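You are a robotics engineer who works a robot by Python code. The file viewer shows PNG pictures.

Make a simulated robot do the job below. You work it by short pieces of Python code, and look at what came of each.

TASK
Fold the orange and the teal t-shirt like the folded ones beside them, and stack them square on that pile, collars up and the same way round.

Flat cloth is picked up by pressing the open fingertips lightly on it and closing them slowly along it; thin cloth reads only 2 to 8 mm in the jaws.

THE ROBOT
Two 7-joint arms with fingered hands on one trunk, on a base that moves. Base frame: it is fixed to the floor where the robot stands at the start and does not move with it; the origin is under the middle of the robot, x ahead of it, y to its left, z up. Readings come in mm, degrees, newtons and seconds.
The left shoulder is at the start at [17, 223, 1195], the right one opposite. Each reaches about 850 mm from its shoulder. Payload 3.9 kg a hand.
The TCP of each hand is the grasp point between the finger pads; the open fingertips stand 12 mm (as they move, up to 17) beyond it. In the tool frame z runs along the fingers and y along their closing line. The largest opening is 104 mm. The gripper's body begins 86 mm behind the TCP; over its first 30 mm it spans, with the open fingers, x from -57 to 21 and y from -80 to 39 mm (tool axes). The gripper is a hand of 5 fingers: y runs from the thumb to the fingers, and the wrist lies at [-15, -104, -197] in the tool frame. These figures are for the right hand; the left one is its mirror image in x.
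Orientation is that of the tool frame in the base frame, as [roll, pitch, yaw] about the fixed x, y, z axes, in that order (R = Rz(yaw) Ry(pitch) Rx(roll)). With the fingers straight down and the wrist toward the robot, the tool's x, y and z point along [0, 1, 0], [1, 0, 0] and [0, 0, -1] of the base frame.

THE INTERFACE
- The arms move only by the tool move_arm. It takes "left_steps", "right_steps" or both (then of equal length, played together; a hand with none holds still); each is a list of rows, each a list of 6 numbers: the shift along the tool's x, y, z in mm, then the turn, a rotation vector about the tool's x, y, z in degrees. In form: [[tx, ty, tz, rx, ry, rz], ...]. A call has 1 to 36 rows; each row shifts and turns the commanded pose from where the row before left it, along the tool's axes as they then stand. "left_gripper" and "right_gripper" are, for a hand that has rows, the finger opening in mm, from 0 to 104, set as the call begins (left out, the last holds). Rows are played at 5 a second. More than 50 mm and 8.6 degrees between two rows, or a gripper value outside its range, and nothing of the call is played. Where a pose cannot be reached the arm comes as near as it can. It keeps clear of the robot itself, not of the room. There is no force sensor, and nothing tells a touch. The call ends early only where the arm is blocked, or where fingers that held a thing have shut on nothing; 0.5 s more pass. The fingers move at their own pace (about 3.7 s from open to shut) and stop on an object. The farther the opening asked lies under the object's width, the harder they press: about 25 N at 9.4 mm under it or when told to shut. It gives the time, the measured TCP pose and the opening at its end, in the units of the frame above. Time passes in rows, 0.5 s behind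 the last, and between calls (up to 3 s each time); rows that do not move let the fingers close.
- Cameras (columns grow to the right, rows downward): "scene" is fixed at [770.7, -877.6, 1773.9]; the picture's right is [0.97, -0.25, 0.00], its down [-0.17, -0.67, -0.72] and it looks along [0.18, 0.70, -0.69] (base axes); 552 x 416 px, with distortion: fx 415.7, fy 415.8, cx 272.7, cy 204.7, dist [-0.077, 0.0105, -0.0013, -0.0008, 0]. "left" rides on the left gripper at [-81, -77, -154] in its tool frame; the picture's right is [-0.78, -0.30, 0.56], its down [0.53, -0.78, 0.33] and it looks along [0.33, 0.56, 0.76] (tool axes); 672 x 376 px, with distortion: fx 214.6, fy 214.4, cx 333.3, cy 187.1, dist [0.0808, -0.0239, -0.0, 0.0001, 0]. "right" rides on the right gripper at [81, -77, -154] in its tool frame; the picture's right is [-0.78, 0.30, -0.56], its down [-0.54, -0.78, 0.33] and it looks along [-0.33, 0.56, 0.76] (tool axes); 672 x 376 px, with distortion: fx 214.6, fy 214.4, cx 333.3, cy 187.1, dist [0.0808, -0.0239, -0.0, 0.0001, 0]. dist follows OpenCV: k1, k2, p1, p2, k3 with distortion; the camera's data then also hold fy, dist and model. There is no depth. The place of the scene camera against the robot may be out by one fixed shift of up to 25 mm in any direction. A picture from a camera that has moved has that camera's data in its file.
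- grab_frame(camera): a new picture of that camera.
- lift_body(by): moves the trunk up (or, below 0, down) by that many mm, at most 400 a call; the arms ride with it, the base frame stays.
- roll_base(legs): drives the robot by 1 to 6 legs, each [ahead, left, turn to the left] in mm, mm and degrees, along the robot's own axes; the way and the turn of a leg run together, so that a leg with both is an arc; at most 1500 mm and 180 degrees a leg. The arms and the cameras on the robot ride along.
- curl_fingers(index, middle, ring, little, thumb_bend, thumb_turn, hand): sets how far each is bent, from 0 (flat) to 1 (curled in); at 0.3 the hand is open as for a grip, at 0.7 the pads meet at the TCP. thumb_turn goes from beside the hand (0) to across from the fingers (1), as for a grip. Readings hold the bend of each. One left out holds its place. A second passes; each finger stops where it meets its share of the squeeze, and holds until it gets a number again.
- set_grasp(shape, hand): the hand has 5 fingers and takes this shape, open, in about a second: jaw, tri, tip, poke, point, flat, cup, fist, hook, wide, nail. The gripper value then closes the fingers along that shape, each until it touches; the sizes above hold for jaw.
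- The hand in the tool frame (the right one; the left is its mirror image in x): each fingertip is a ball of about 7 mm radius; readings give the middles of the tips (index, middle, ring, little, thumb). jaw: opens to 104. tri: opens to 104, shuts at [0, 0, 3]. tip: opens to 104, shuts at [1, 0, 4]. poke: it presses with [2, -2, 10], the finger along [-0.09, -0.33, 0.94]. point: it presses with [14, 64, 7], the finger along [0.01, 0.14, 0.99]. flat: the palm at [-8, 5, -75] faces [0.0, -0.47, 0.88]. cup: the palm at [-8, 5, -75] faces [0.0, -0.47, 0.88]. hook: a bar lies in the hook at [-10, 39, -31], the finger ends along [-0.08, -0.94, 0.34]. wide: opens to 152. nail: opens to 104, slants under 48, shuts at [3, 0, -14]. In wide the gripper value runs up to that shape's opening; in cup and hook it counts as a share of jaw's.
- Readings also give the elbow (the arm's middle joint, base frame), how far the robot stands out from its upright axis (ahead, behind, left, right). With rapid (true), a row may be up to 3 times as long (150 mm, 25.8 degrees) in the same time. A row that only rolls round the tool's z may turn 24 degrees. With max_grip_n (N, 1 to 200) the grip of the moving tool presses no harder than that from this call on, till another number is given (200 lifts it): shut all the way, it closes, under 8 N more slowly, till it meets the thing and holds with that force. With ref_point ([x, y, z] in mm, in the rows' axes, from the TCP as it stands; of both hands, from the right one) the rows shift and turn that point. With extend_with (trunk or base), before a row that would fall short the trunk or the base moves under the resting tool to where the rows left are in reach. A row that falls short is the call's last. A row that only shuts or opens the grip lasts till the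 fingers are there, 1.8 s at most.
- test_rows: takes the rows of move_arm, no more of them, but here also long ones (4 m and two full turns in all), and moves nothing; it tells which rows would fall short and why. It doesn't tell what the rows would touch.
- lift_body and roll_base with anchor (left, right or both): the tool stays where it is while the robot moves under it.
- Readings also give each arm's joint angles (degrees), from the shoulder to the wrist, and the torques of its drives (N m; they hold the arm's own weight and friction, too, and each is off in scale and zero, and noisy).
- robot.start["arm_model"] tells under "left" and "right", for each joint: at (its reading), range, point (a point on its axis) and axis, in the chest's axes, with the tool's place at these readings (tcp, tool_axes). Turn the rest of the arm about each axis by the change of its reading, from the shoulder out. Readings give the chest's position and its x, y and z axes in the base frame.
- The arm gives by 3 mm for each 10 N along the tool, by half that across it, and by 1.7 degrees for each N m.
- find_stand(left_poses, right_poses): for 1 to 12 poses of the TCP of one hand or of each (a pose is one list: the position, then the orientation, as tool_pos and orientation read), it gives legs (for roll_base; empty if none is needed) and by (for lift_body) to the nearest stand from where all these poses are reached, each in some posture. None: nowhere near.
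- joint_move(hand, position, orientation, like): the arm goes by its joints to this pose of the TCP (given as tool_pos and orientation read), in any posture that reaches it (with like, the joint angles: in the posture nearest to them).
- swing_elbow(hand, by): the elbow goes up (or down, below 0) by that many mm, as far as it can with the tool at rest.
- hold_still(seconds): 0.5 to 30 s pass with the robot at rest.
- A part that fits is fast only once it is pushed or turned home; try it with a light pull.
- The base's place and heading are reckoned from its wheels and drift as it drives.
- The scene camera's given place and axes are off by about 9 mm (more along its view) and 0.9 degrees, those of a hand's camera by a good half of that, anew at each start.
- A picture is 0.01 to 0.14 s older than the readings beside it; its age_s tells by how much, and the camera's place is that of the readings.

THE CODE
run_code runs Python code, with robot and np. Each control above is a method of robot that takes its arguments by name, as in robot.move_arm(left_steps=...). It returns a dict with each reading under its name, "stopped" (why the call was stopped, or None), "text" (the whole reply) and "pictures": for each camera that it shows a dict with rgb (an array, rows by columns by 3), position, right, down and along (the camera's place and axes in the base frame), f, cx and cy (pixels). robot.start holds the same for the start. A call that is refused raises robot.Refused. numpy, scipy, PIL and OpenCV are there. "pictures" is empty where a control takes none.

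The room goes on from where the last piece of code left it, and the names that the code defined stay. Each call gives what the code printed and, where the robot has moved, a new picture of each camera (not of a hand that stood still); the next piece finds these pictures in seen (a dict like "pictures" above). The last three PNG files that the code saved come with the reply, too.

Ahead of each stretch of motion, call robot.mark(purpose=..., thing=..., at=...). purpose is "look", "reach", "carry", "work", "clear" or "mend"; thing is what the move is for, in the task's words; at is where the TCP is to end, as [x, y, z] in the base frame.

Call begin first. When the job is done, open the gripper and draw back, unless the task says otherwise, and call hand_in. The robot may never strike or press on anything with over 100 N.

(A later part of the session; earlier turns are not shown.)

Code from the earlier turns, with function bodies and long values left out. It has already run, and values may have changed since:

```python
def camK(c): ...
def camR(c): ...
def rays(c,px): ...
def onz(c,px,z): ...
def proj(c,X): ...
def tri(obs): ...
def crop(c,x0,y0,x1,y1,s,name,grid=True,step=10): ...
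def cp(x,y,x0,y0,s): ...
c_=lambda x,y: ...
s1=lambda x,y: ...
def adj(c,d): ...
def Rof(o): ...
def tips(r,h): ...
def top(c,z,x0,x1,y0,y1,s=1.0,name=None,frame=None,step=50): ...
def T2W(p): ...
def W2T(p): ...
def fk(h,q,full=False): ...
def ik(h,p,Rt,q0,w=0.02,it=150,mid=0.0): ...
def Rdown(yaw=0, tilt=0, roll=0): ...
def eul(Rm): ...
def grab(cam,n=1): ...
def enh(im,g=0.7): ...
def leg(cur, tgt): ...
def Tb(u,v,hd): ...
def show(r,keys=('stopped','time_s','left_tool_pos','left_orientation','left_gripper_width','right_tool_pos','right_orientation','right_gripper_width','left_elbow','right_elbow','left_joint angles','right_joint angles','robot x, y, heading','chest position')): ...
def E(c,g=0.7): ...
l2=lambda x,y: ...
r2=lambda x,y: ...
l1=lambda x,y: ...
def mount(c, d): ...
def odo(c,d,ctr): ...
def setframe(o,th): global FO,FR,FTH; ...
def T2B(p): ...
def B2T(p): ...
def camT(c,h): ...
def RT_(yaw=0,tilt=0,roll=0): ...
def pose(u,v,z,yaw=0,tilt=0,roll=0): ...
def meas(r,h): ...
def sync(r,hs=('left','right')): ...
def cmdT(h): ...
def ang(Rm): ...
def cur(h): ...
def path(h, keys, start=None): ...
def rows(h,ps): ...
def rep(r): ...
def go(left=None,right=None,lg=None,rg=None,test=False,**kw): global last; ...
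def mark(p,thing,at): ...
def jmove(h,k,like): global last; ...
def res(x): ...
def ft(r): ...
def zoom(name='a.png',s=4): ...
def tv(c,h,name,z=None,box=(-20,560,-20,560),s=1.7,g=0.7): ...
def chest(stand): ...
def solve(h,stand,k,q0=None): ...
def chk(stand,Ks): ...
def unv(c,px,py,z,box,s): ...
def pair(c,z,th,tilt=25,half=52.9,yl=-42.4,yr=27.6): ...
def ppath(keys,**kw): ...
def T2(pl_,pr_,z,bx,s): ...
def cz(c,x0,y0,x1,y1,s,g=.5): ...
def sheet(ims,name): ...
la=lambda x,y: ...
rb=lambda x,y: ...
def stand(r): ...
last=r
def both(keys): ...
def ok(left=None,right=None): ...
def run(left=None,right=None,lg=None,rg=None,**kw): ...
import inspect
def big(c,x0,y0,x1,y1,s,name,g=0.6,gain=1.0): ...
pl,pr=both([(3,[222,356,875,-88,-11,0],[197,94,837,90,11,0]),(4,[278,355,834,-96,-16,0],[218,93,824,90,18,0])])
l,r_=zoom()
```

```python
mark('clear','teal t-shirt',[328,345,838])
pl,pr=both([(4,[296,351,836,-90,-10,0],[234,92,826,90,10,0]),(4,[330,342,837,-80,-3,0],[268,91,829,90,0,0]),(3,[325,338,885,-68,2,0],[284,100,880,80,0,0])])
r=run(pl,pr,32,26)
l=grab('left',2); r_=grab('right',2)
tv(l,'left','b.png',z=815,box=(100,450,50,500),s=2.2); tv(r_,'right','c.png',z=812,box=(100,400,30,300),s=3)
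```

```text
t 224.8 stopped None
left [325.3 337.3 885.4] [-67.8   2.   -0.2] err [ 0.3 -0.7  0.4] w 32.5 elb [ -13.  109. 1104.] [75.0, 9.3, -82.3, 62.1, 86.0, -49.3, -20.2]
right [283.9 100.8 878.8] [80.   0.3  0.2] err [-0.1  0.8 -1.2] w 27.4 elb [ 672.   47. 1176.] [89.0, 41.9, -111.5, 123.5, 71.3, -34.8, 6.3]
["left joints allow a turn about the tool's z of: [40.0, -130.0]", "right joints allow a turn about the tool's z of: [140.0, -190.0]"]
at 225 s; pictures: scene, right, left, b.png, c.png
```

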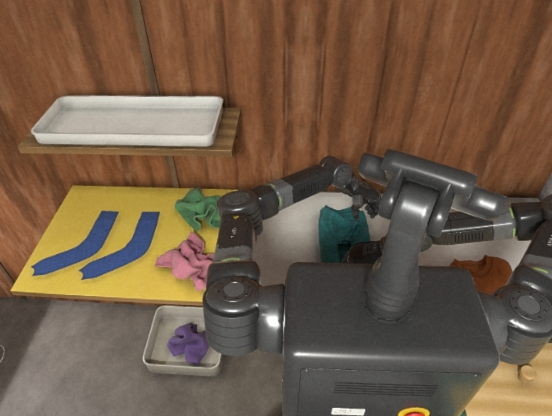

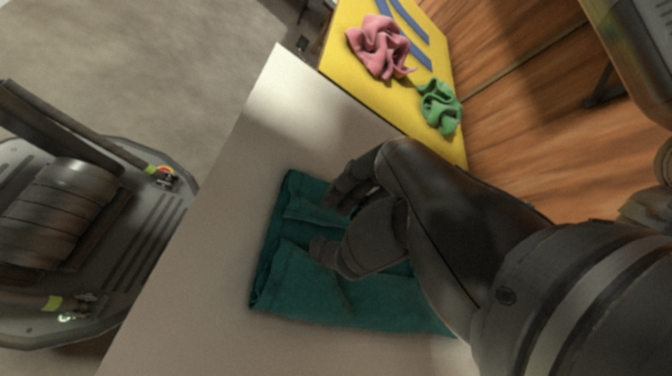

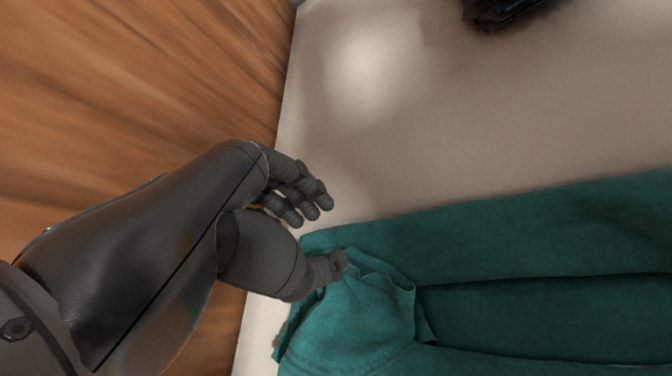

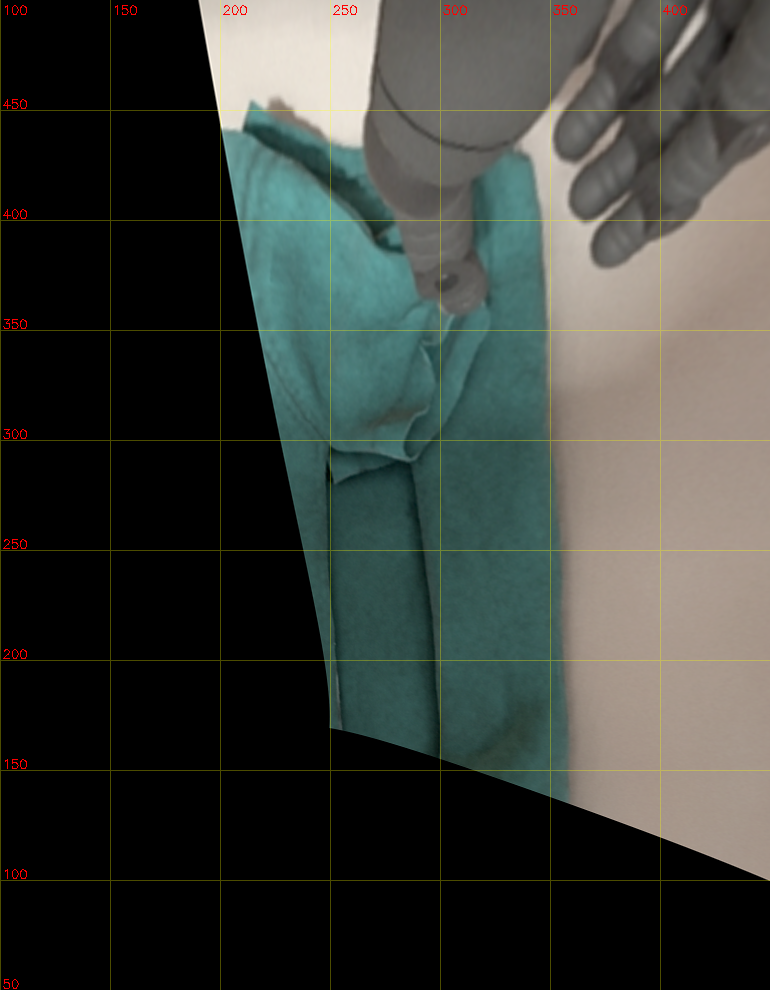

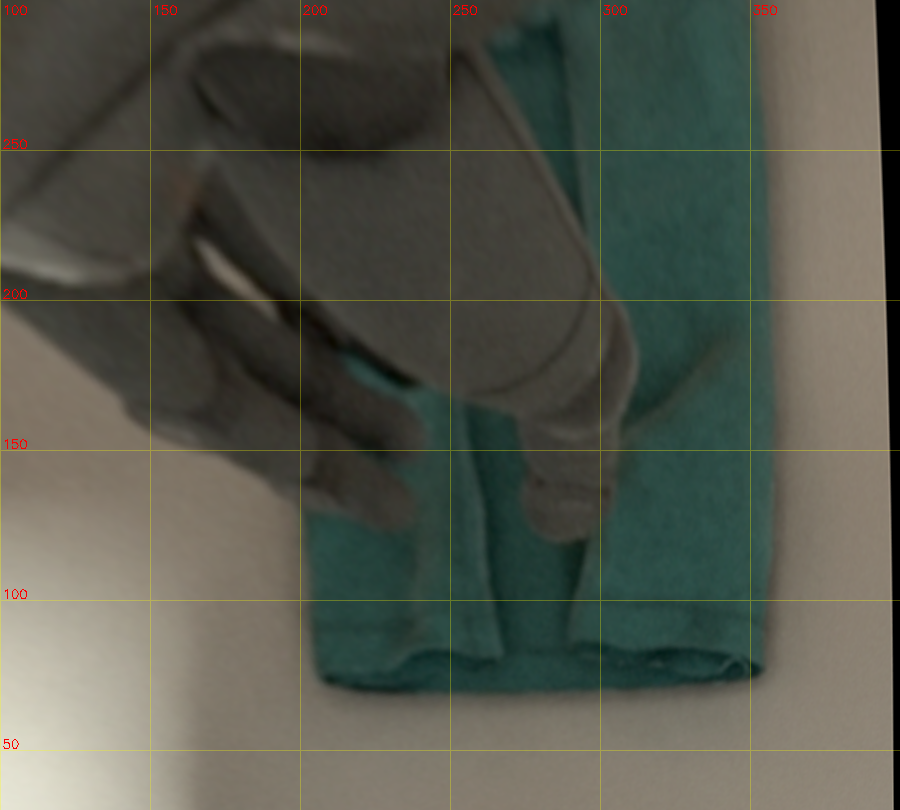

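```python
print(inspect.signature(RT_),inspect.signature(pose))
np.set_printoptions(precision=2,suppress=True)
print(RT_(0,0,12))
def campos(h,k):
    R=RT_(*k[3:6]); return np.array(k[:3])+R@np.array([-81 if h=='left' else 81,-77,-154])
def tipsT(h,k,w):
    R=RT_(*k[3:6]); s=-1 if h=='left' else 1; y=w/2+7.5
    P=np.array([[6*s,y,3.7],[-11*s,y,4.2],[-27*s,y+1,0],[-42*s,y+2,-12],[0,-y-1,3]])
    return np.array(k[:3])+P@R.T
for ro in (12,-12):
    kl=[215,420,815,-15,0,ro]; kr=[327,415,815,15,0,-ro]
    print(ro,campos('left',kl),campos('right',kr)); print(tipsT('left',kl,38))
```

```text
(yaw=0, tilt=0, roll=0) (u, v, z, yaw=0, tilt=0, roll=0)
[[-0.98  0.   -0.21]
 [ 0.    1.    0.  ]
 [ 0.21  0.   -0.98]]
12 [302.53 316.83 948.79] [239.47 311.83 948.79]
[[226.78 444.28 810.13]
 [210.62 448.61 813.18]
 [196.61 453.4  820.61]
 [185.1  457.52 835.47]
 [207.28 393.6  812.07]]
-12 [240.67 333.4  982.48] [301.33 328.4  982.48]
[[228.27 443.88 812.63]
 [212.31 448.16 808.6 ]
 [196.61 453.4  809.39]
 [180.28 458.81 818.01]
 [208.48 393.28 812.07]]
at 225 s; pictures: none, as the robot has not moved
```

```python
mark('reach','teal t-shirt',[213,418,880])
pl,pr=both([(6,[225,385,895,-40,2,-6],[395,240,900,50,0,4]),(7,[212,415,880,-17,0,-12],[330,412,880,17,0,12])])
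r=run(pl,pr,38,38)
l=grab('left',3); r_=grab('right',3)
tv(l,'left','b.png',z=812,box=(130,410,280,520),s=3.6); tv(r_,'right','c.png',z=812,box=(130,410,280,520),s=3.6)
l,r_=zoom()
```

```text
t 228.1 stopped None
left [212.  414.1 880.8] [-17.    0.2 -11.9] err [ 0.  -0.9  0.8] w 36.8 elb [ -70.  101. 1113.] [76.5, 19.6, -85.9, 63.9, 66.3, -45.3, 37.3]
right [329.6 413.  878.7] [17.  -0.1 12. ] err [-0.4  1.  -1.3] w 38.4 elb [ 585.   97. 1166.] [87.5, 24.4, -107.2, 65.7, 85.0, -33.3, 33.9]
["left joints allow a turn about the tool's z of: [50.0, -80.0]", "right joints allow a turn about the tool's z of: [90.0, -50.0]"]
at 228 s; pictures: scene, right, left, b.png, c.png, a.png
```

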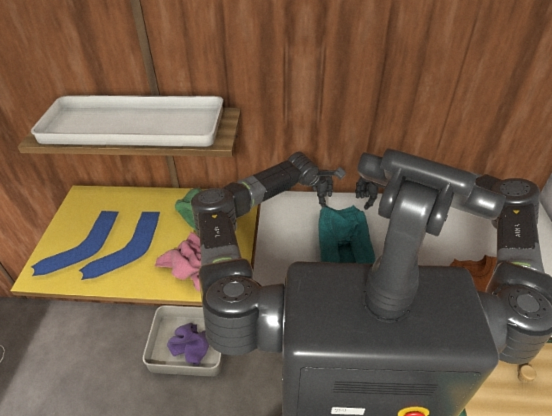

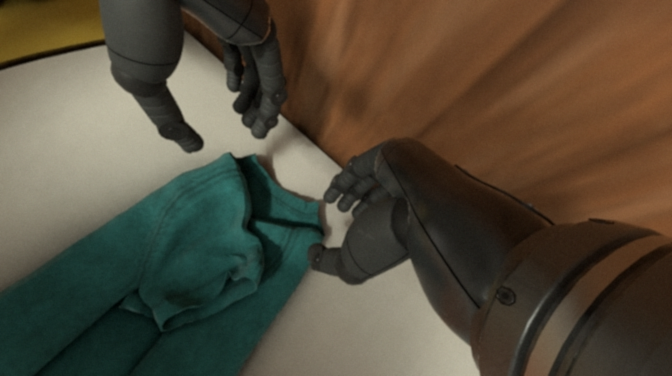

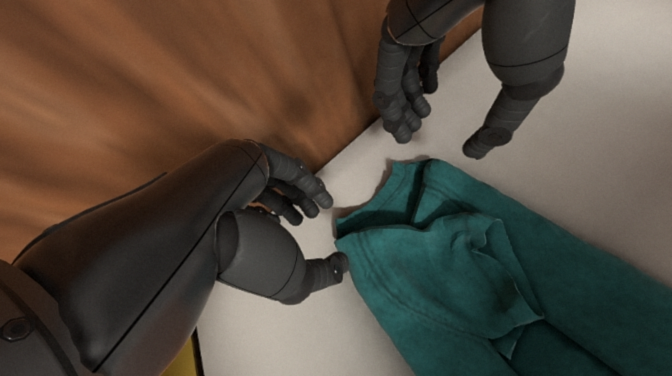

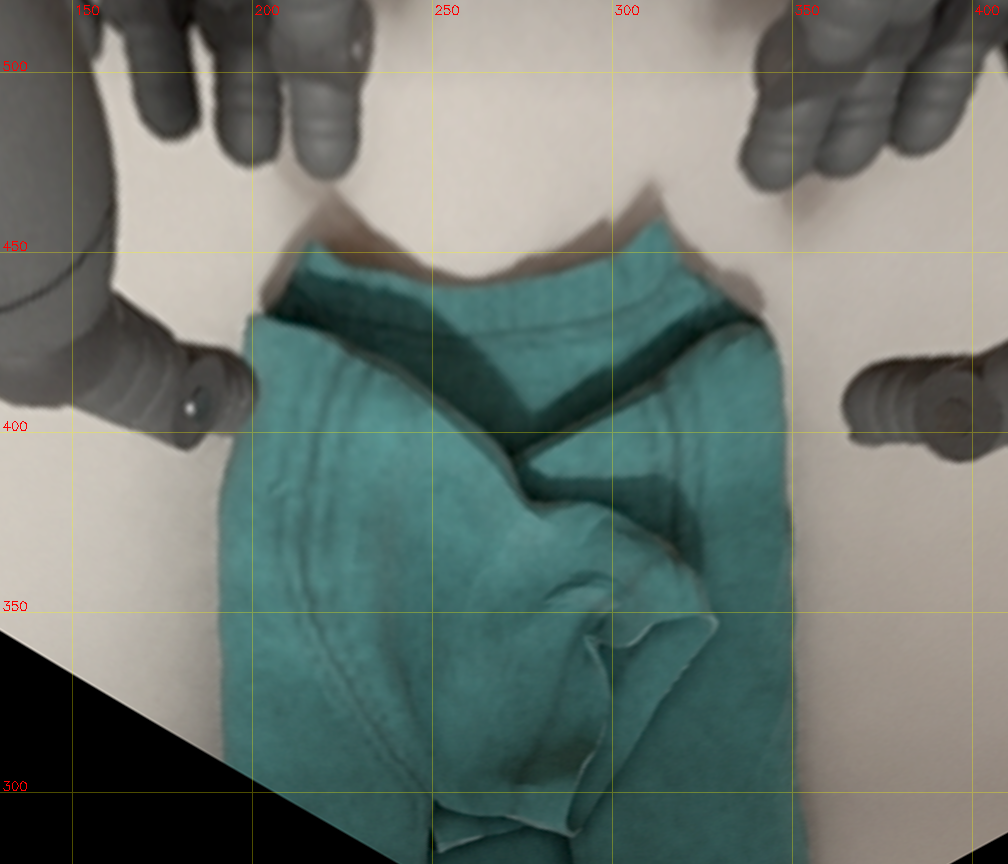

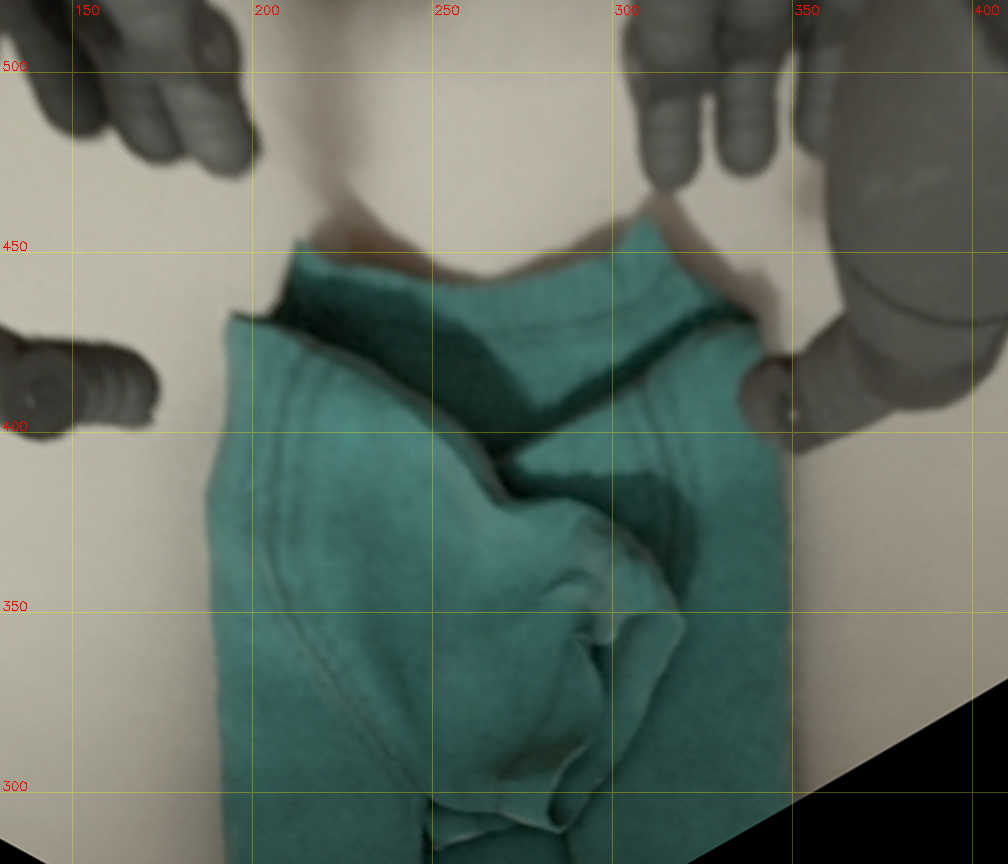

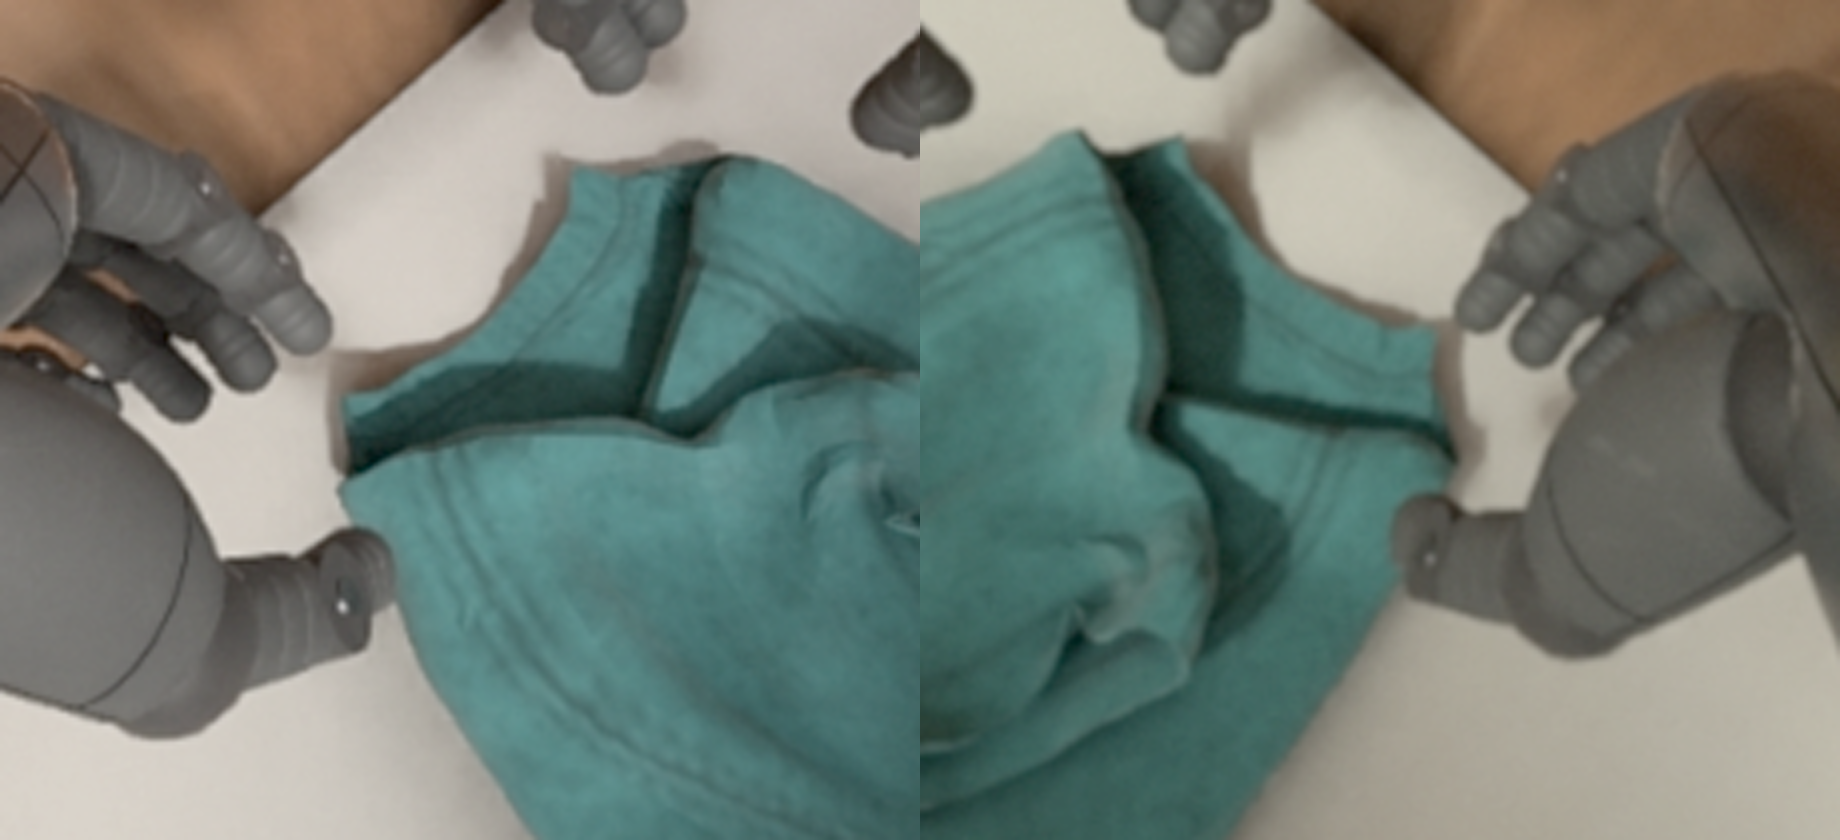

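```python
mark('reach','teal t-shirt',[215,424,812])
pl,pr=both([(3,[215,425,838,-17,0,-12],[330,423,838,17,0,12]),(4,[215,425,812.5,-17,0,-12],[330,423,812.5,17,0,12])])
r=run(pl,pr,38,38)
l,r_=zoom()
```

```text
t 230.0 stopped None
left [215.2 424.5 814.7] [-17.    0.1 -12. ] err [ 0.2 -0.5  2.2] w 38.0 elb [ -37.   98. 1079.] [70.4, 13.7, -85.2, 51.0, 67.7, -38.6, 29.3]
right [329.  425.  814.6] [17.1  0.1 12. ] err [-1.   2.   2.1] w 39.0 elb [ 556.   99. 1122.] [79.3, 19.1, -105.9, 53.4, 89.0, -28.5, 24.3]
["left joints allow a turn about the tool's z of: [10.0, -70.0]", "right joints allow a turn about the tool's z of: [0.0, 0.0]"]
at 231 s; pictures: scene, right, left, a.png
```

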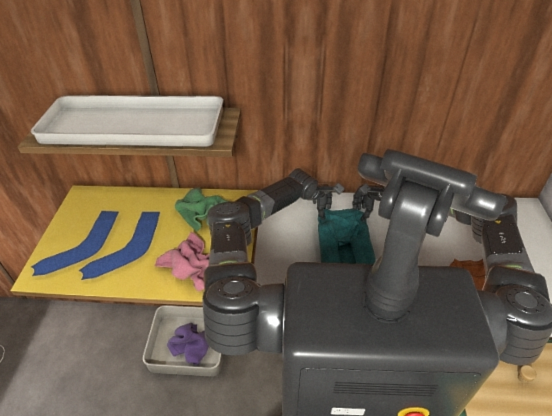

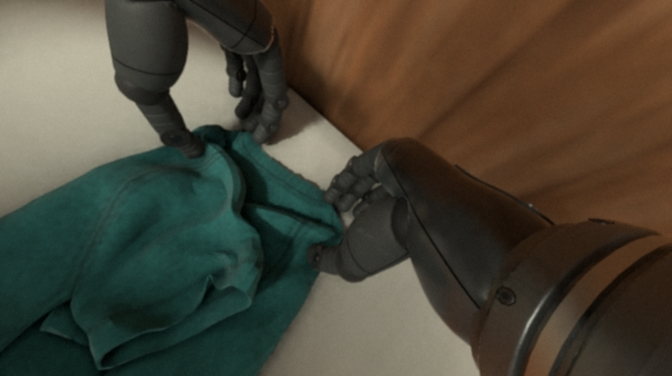

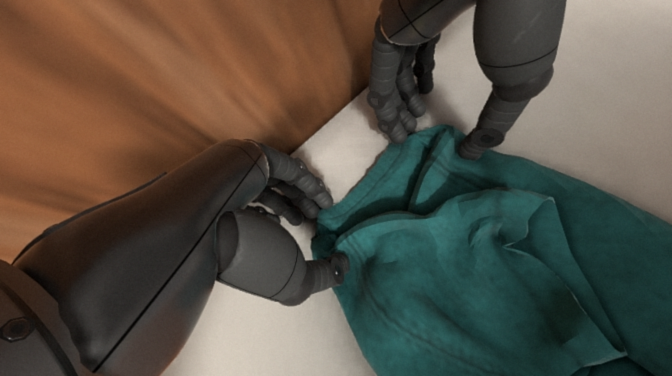

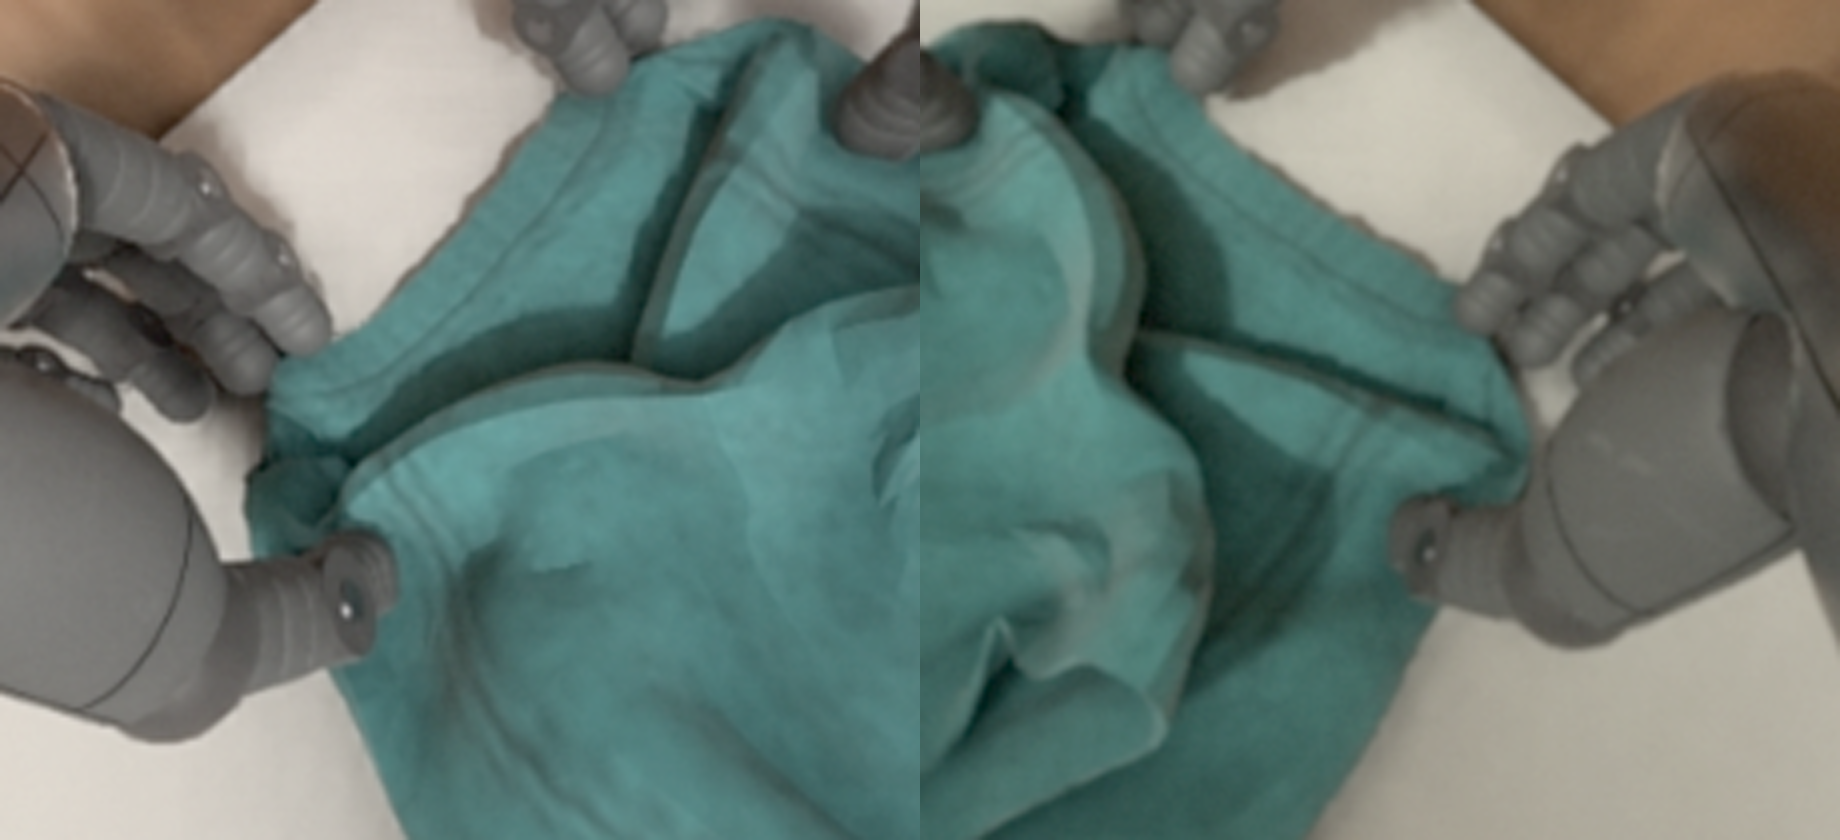

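```python
mark('work','teal t-shirt',[211,411,812])
pl,pr=both([(8,[211,411,812.5,-17,0,-12],[334,409,812.5,17,0,12]),(2,[211,411,812.5,-17,0,-12],[334,409,812.5,17,0,12])])
r=run(pl,pr,0,0)
l,r_=zoom('b.png')
mark('work','teal t-shirt',[212,385,875])
pl,pr=both([(2,[211,406,836,-17,0,-12],[334,404,836,17,0,12]),(3,[211,385,878,-17,2,-12],[335,384,878,17,2,12])])
r=run(pl,pr,0,0)
print(last['left_fingertips'],last['right_fingertips'])
l,r_=zoom()
```

```text
t 233.5 stopped None
left [211.3 410.4 815.3] [-17.1   0.1 -12. ] err [ 0.3 -0.6  2.8] w 0.0 elb [ -55.   94. 1078.] [70.0, 16.9, -85.8, 57.4, 64.2, -39.3, 34.2]
right [332.4 410.9 814.8] [17.1  0.2 12.1] err [-1.6  1.9  2.3] w 0.0 elb [ 571.   95. 1128.] [80.4, 21.9, -107.7, 59.3, 84.4, -27.5, 30.8]
["left joints allow a turn about the tool's z of: [10.0, -70.0]", "right joints allow a turn about the tool's z of: [0.0, 0.0]"]
t 237.5 stopped None
left [211.1 383.9 879.1] [-17.1   1.8 -11.8] err [ 0.1 -1.1  1.1] w 0.0 elb [ -96.   91. 1107.] [74.8, 24.5, -86.0, 75.4, 57.8, -46.2, 47.0]
right [334.1 385.1 877. ] [16.9  1.8 11.8] err [-0.9  1.1 -1. ] w 0.0 elb [ 611.   86. 1175.] [89.1, 29.3, -110.3, 76.9, 72.5, -30.9, 48.3]
["left joints allow a turn about the tool's z of: [70.0, -100.0]", "right joints allow a turn about the tool's z of: [110.0, 0.0]"]
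[[-7.5, 4.7, 5.2], [11.0, 3.9, 5.4], [28.8, -0.2, 0.2], [42.1, 3.2, -12.6], [-1.1, -10.4, 2.9]] [[7.0, 3.5, 3.9], [-11.0, 4.0, 4.8], [-27.8, 0.4, 0.2], [-41.2, 1.7, -11.6], [0.2, -7.8, 3.2]]
at 238 s; pictures: scene, right, left, b.png, a.png
```

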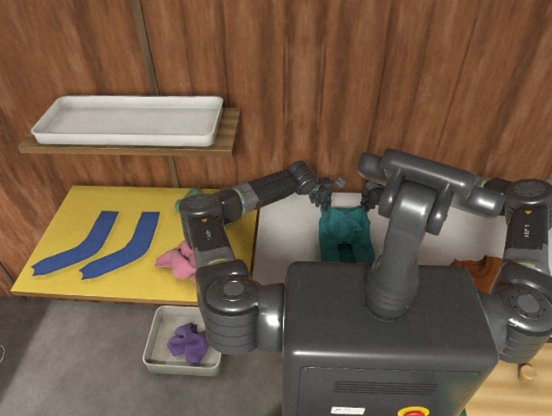

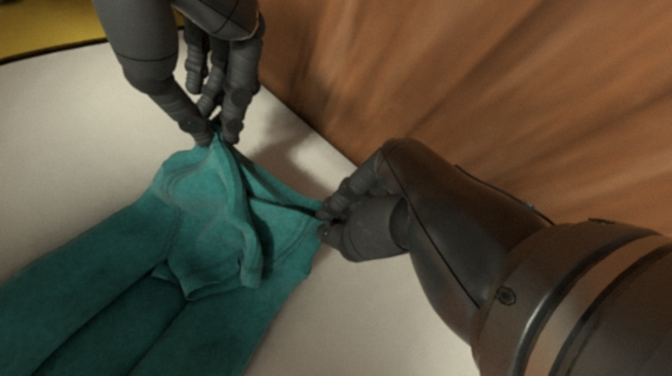

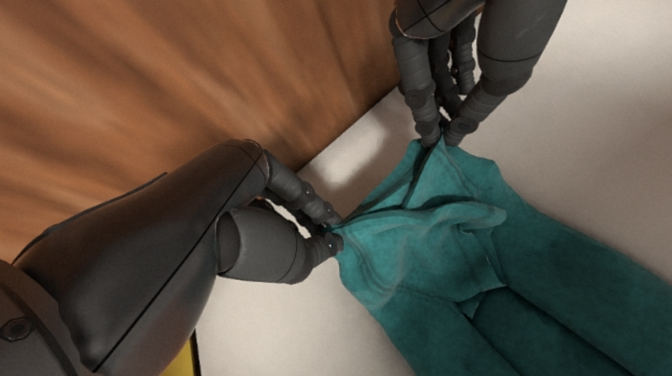

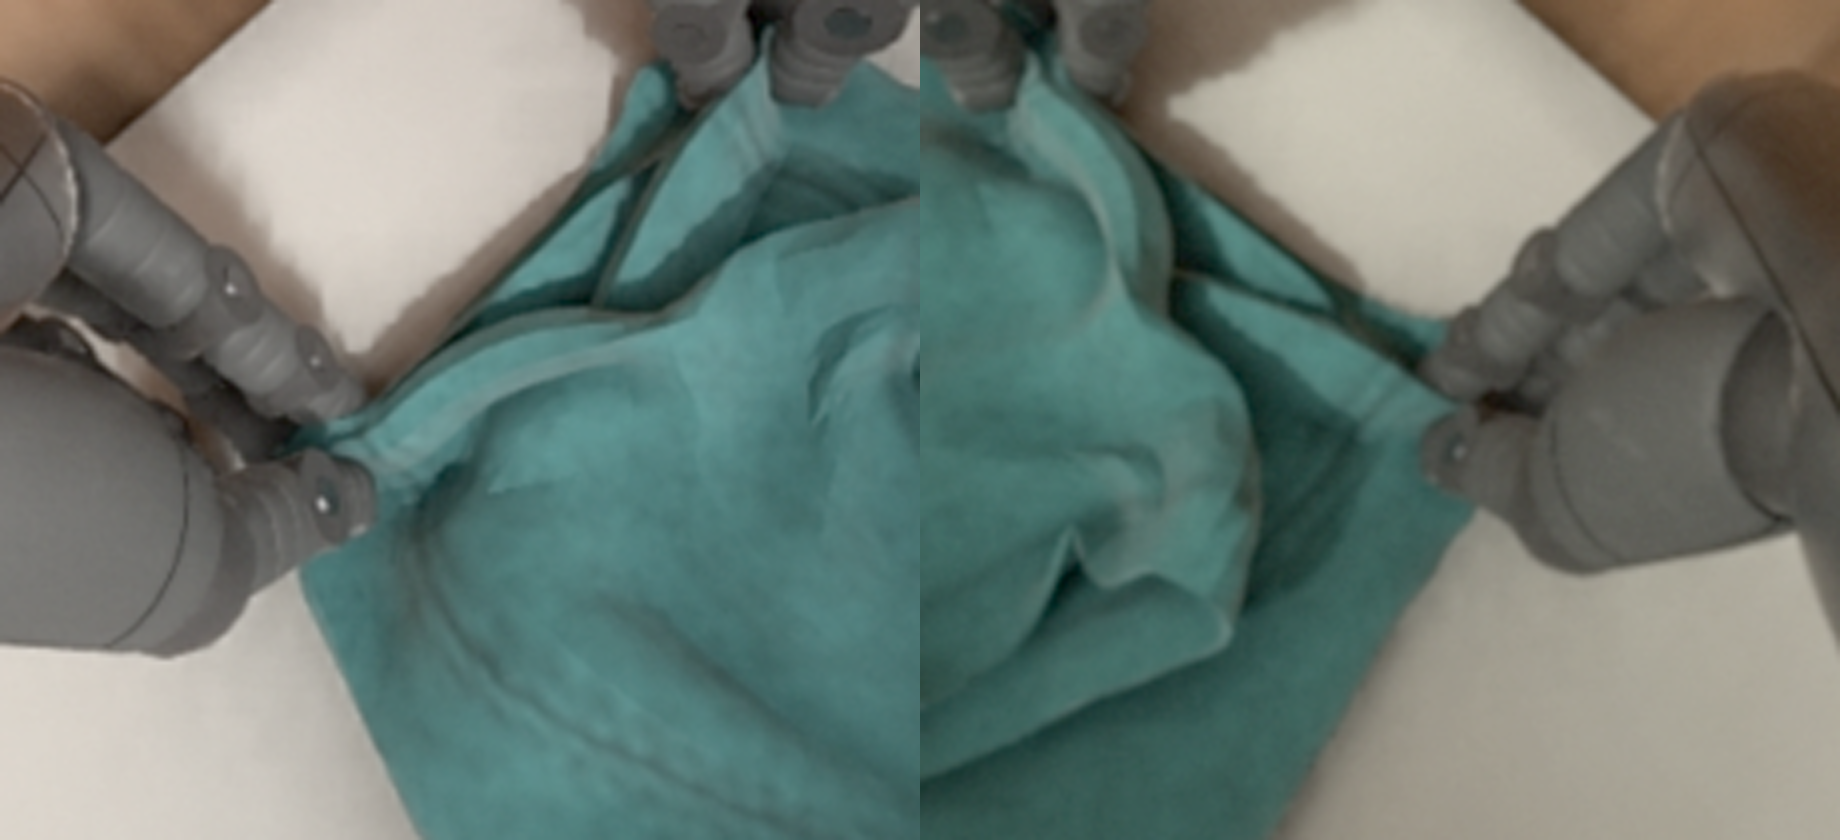

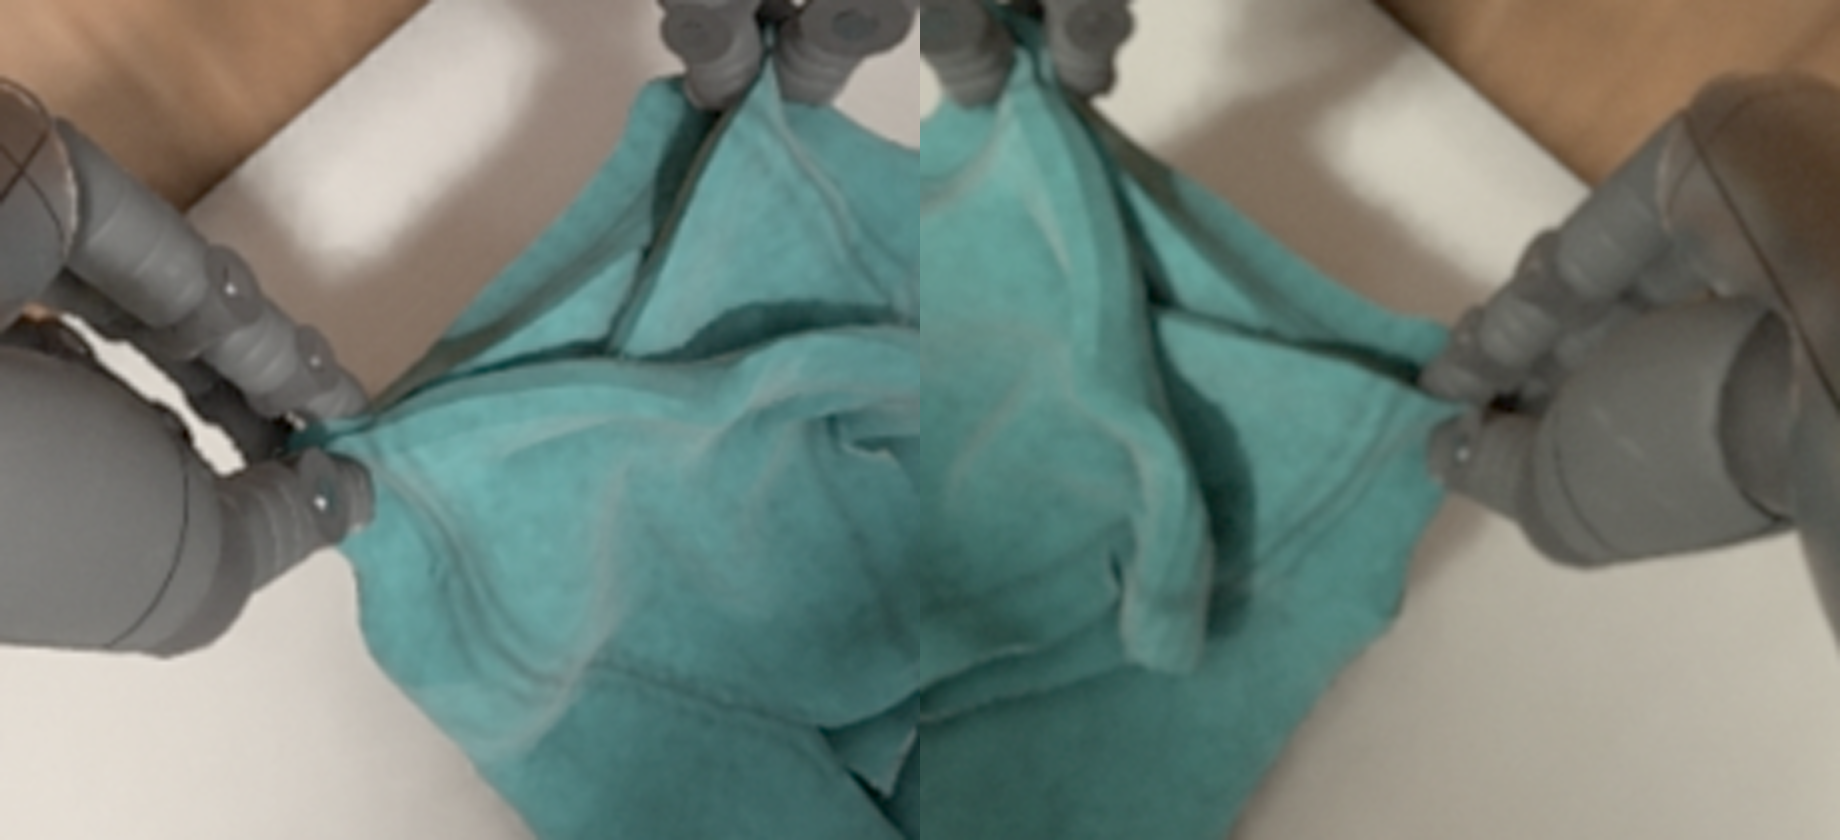

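```python
mark('work','teal t-shirt',[222,110,846])
pl,pr=both([(3,[213,335,928,-17,4,-12],[337,335,928,17,4,12]),(3,[216,255,955,-17,6,-12],[340,256,955,17,6,12]),(3,[219,172,930,-17,9,-12],[343,174,930,17,9,12]),(3,[221,126,886,-17,13,-12],[345,129,886,17,13,12]),(3,[222,110,848,-17,17,-12],[346,113,848,17,17,12])])
r=run(pl,pr,0,0)
l=grab('left',3); r_=grab('right',3)
tv(l,'left','b.png',z=825,box=(150,420,30,330),s=3.2); tv(r_,'right','c.png',z=825,box=(150,420,30,330),s=3.2)
l,r_=zoom()
```

```text
t 241.8 stopped None
left [221.8 109.7 847.8] [-17.1  17.2 -12. ] err [-0.2 -0.3 -0.2] w 0.0 elb [-171.    2. 1023.] [52.3, 39.1, -98.7, 133.7, -9.3, -74.7, 96.0]
right [345.9 114.3 847.8] [17.2 16.9 12. ] err [-0.1  1.3 -0.2] w 0.0 elb [ 724.  -31. 1098.] [65.4, 55.1, -112.5, 136.9, -12.3, -60.7, 104.5]
["left joints allow a turn about the tool's z of: [230.0, -50.0]", "right joints allow a turn about the tool's z of: [90.0, -320.0]"]
at 242 s; pictures: scene, right, left, b.png, c.png, a.png
```

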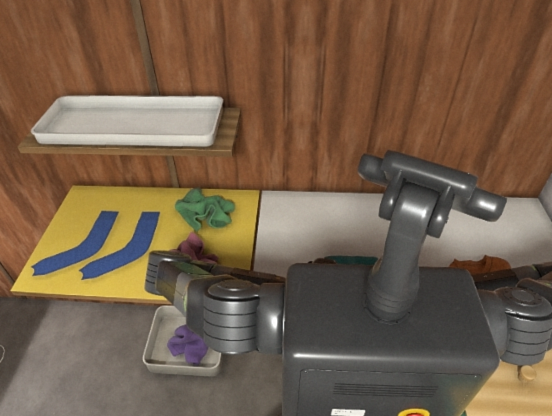

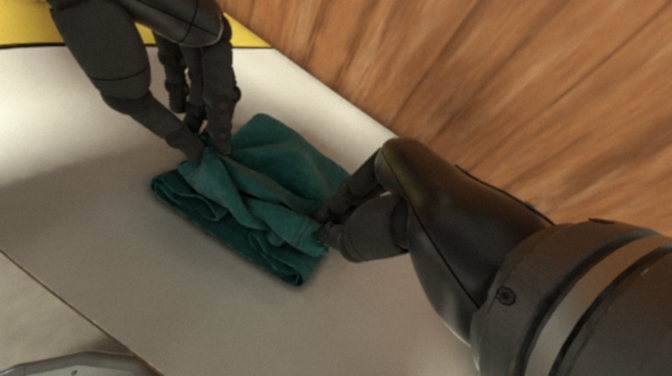

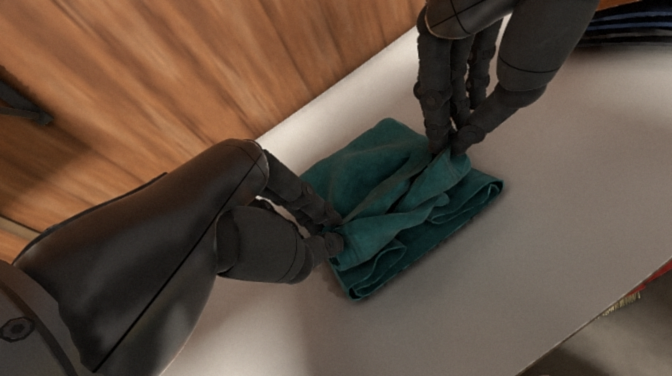

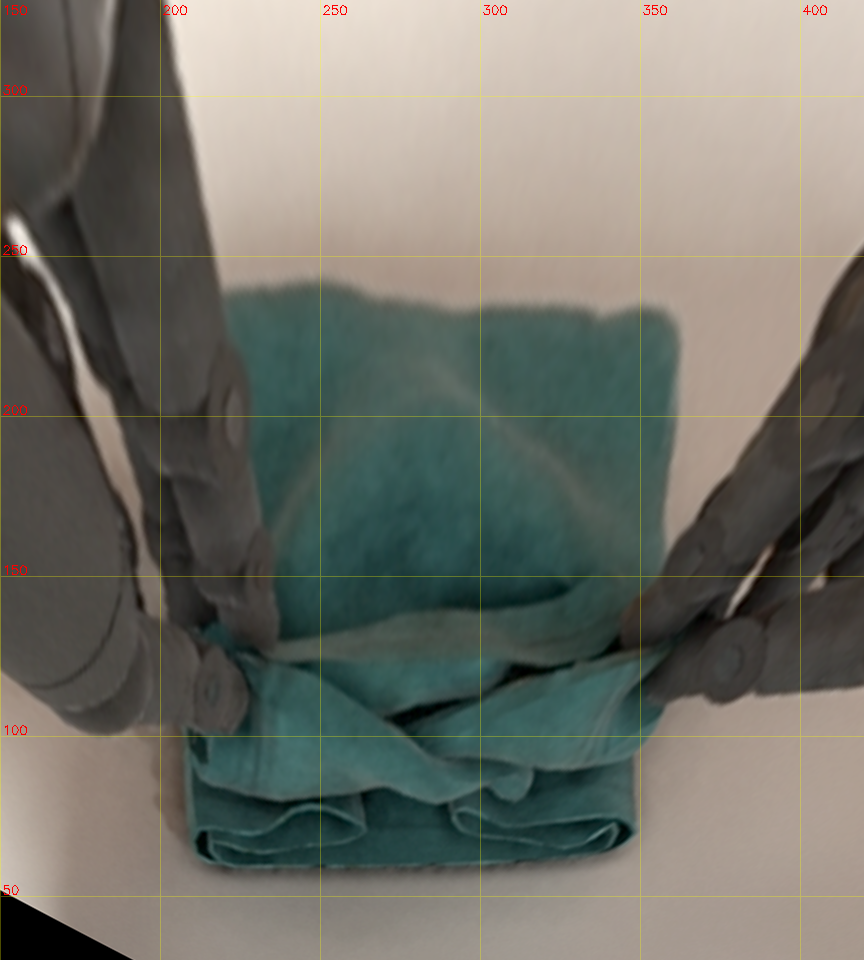

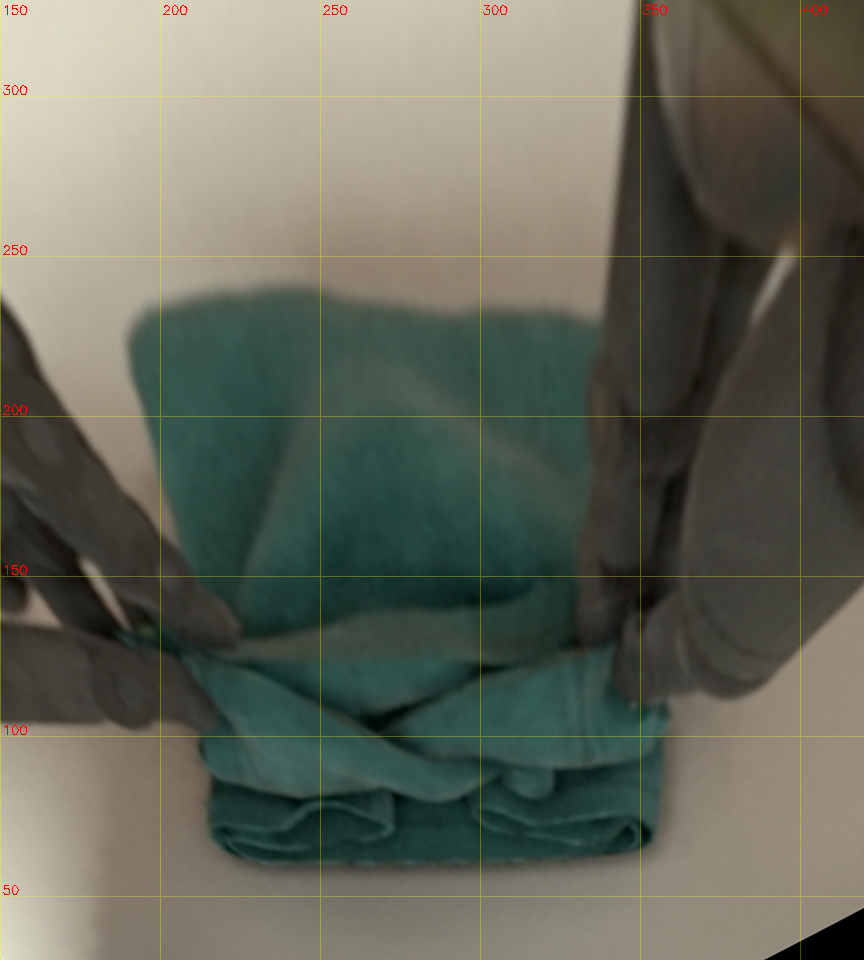

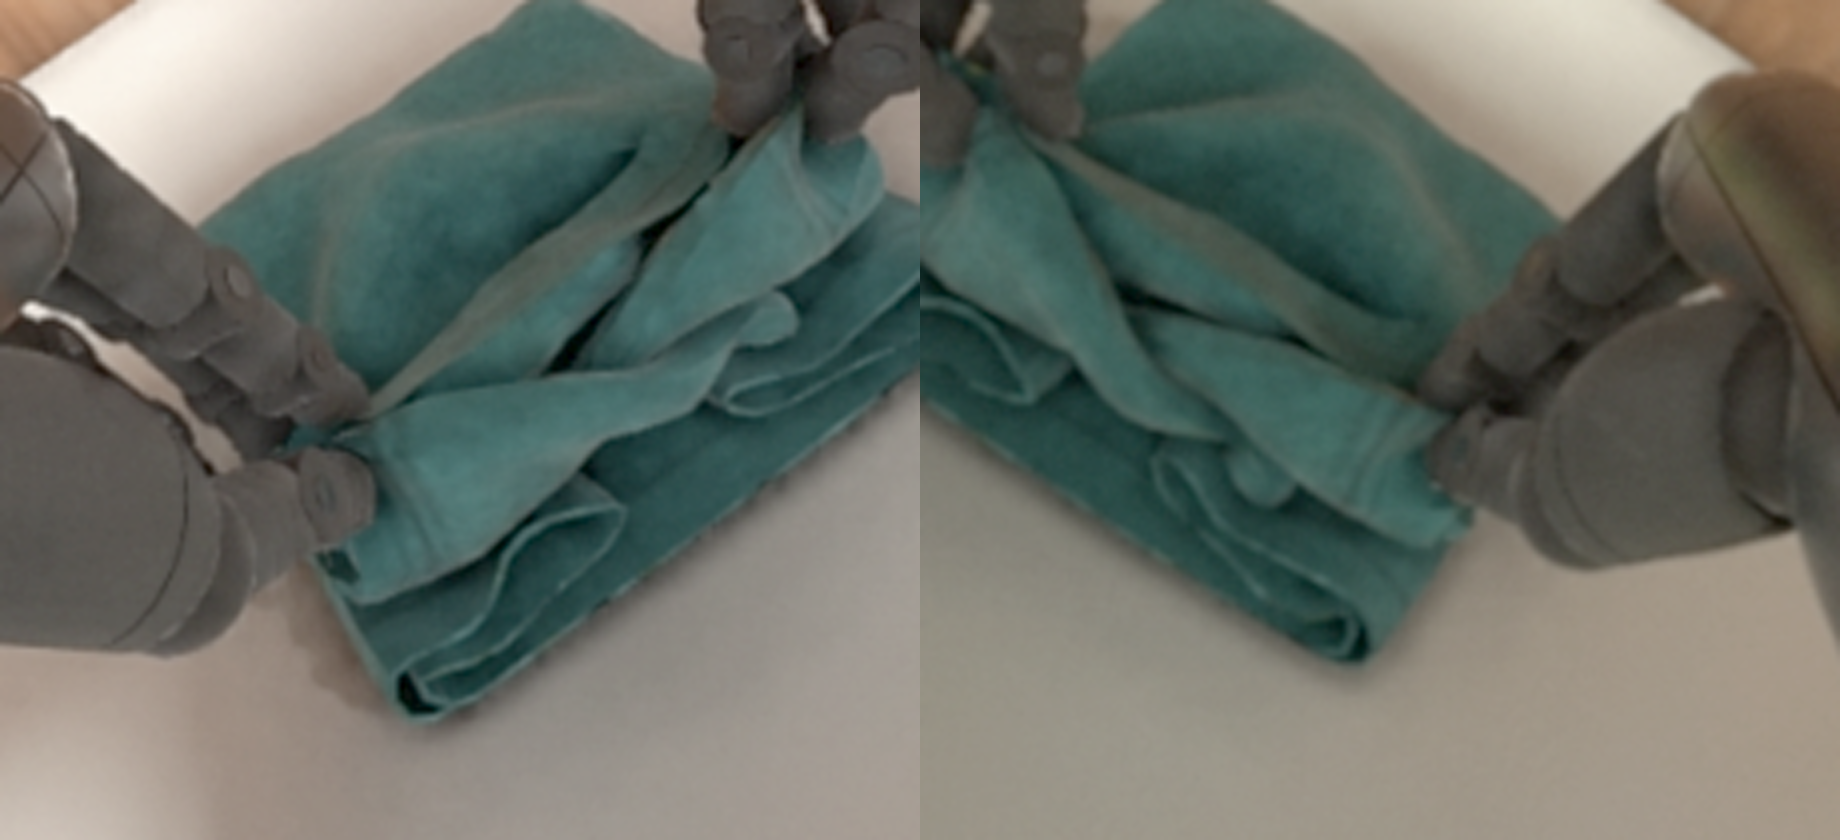

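```python
mark('clear','teal t-shirt',[224,45,845])
pl,pr=both([(2,[222,108,838,-17,17,-12],[345,111,838,17,17,12])])
r=run(pl,pr,0,0)
pl,pr=both([(4,[222,98,838,-17,12,-12],[344,101,838,17,12,12])])
r=run(pl,pr,40,40)
l,r_=zoom()
tv(l,'left','b.png',z=830,box=(150,420,10,280),s=3.2); tv(r_,'right','c.png',z=830,box=(150,420,10,280),s=3.2)
pl,pr=both([(6,[223,40,846,-17,-8,-12],[342,42,846,17,-8,12])])
go(pl,pr,test=True)
```

```text
t 242.9 stopped None
left [221.5 107.4 837.8] [-17.   17.1 -12. ] err [-0.5 -0.6 -0.2] w 0.0 elb [-170.    1. 1021.] [51.9, 38.9, -100.2, 132.6, -11.0, -74.1, 97.3]
right [345.  112.8 837.6] [17.2 17.  12. ] err [ 0.   1.8 -0.4] w 0.0 elb [ 721.  -29. 1094.] [64.7, 54.3, -113.8, 135.6, -14.5, -60.7, 106.0]
["left joints allow a turn about the tool's z of: [230.0, -70.0]", "right joints allow a turn about the tool's z of: [90.0, -320.0]"]
t 244.6 stopped None
left [222.1  97.7 838.1] [-17.   12.  -12.1] err [ 0.1 -0.3  0.1] w 41.0 elb [-169.    7. 1027.] [53.7, 38.7, -99.1, 133.7, -2.8, -74.4, 95.1]
right [344.5 103.  837.4] [17. 12. 12.] err [ 0.5  2.  -0.6] w 40.0 elb [ 721.  -24. 1102.] [67.4, 54.1, -113.9, 136.8, -6.1, -60.1, 102.9]
["left joints allow a turn about the tool's z of: [230.0, -50.0]", "right joints allow a turn about the tool's z of: [90.0, -320.0]"]
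left 6 max step [9.8 3.3]
right 6 max step [9.9 3.3]
every row is in reach
at 245 s; pictures: scene, right, left, a.png, b.png, c.png
```

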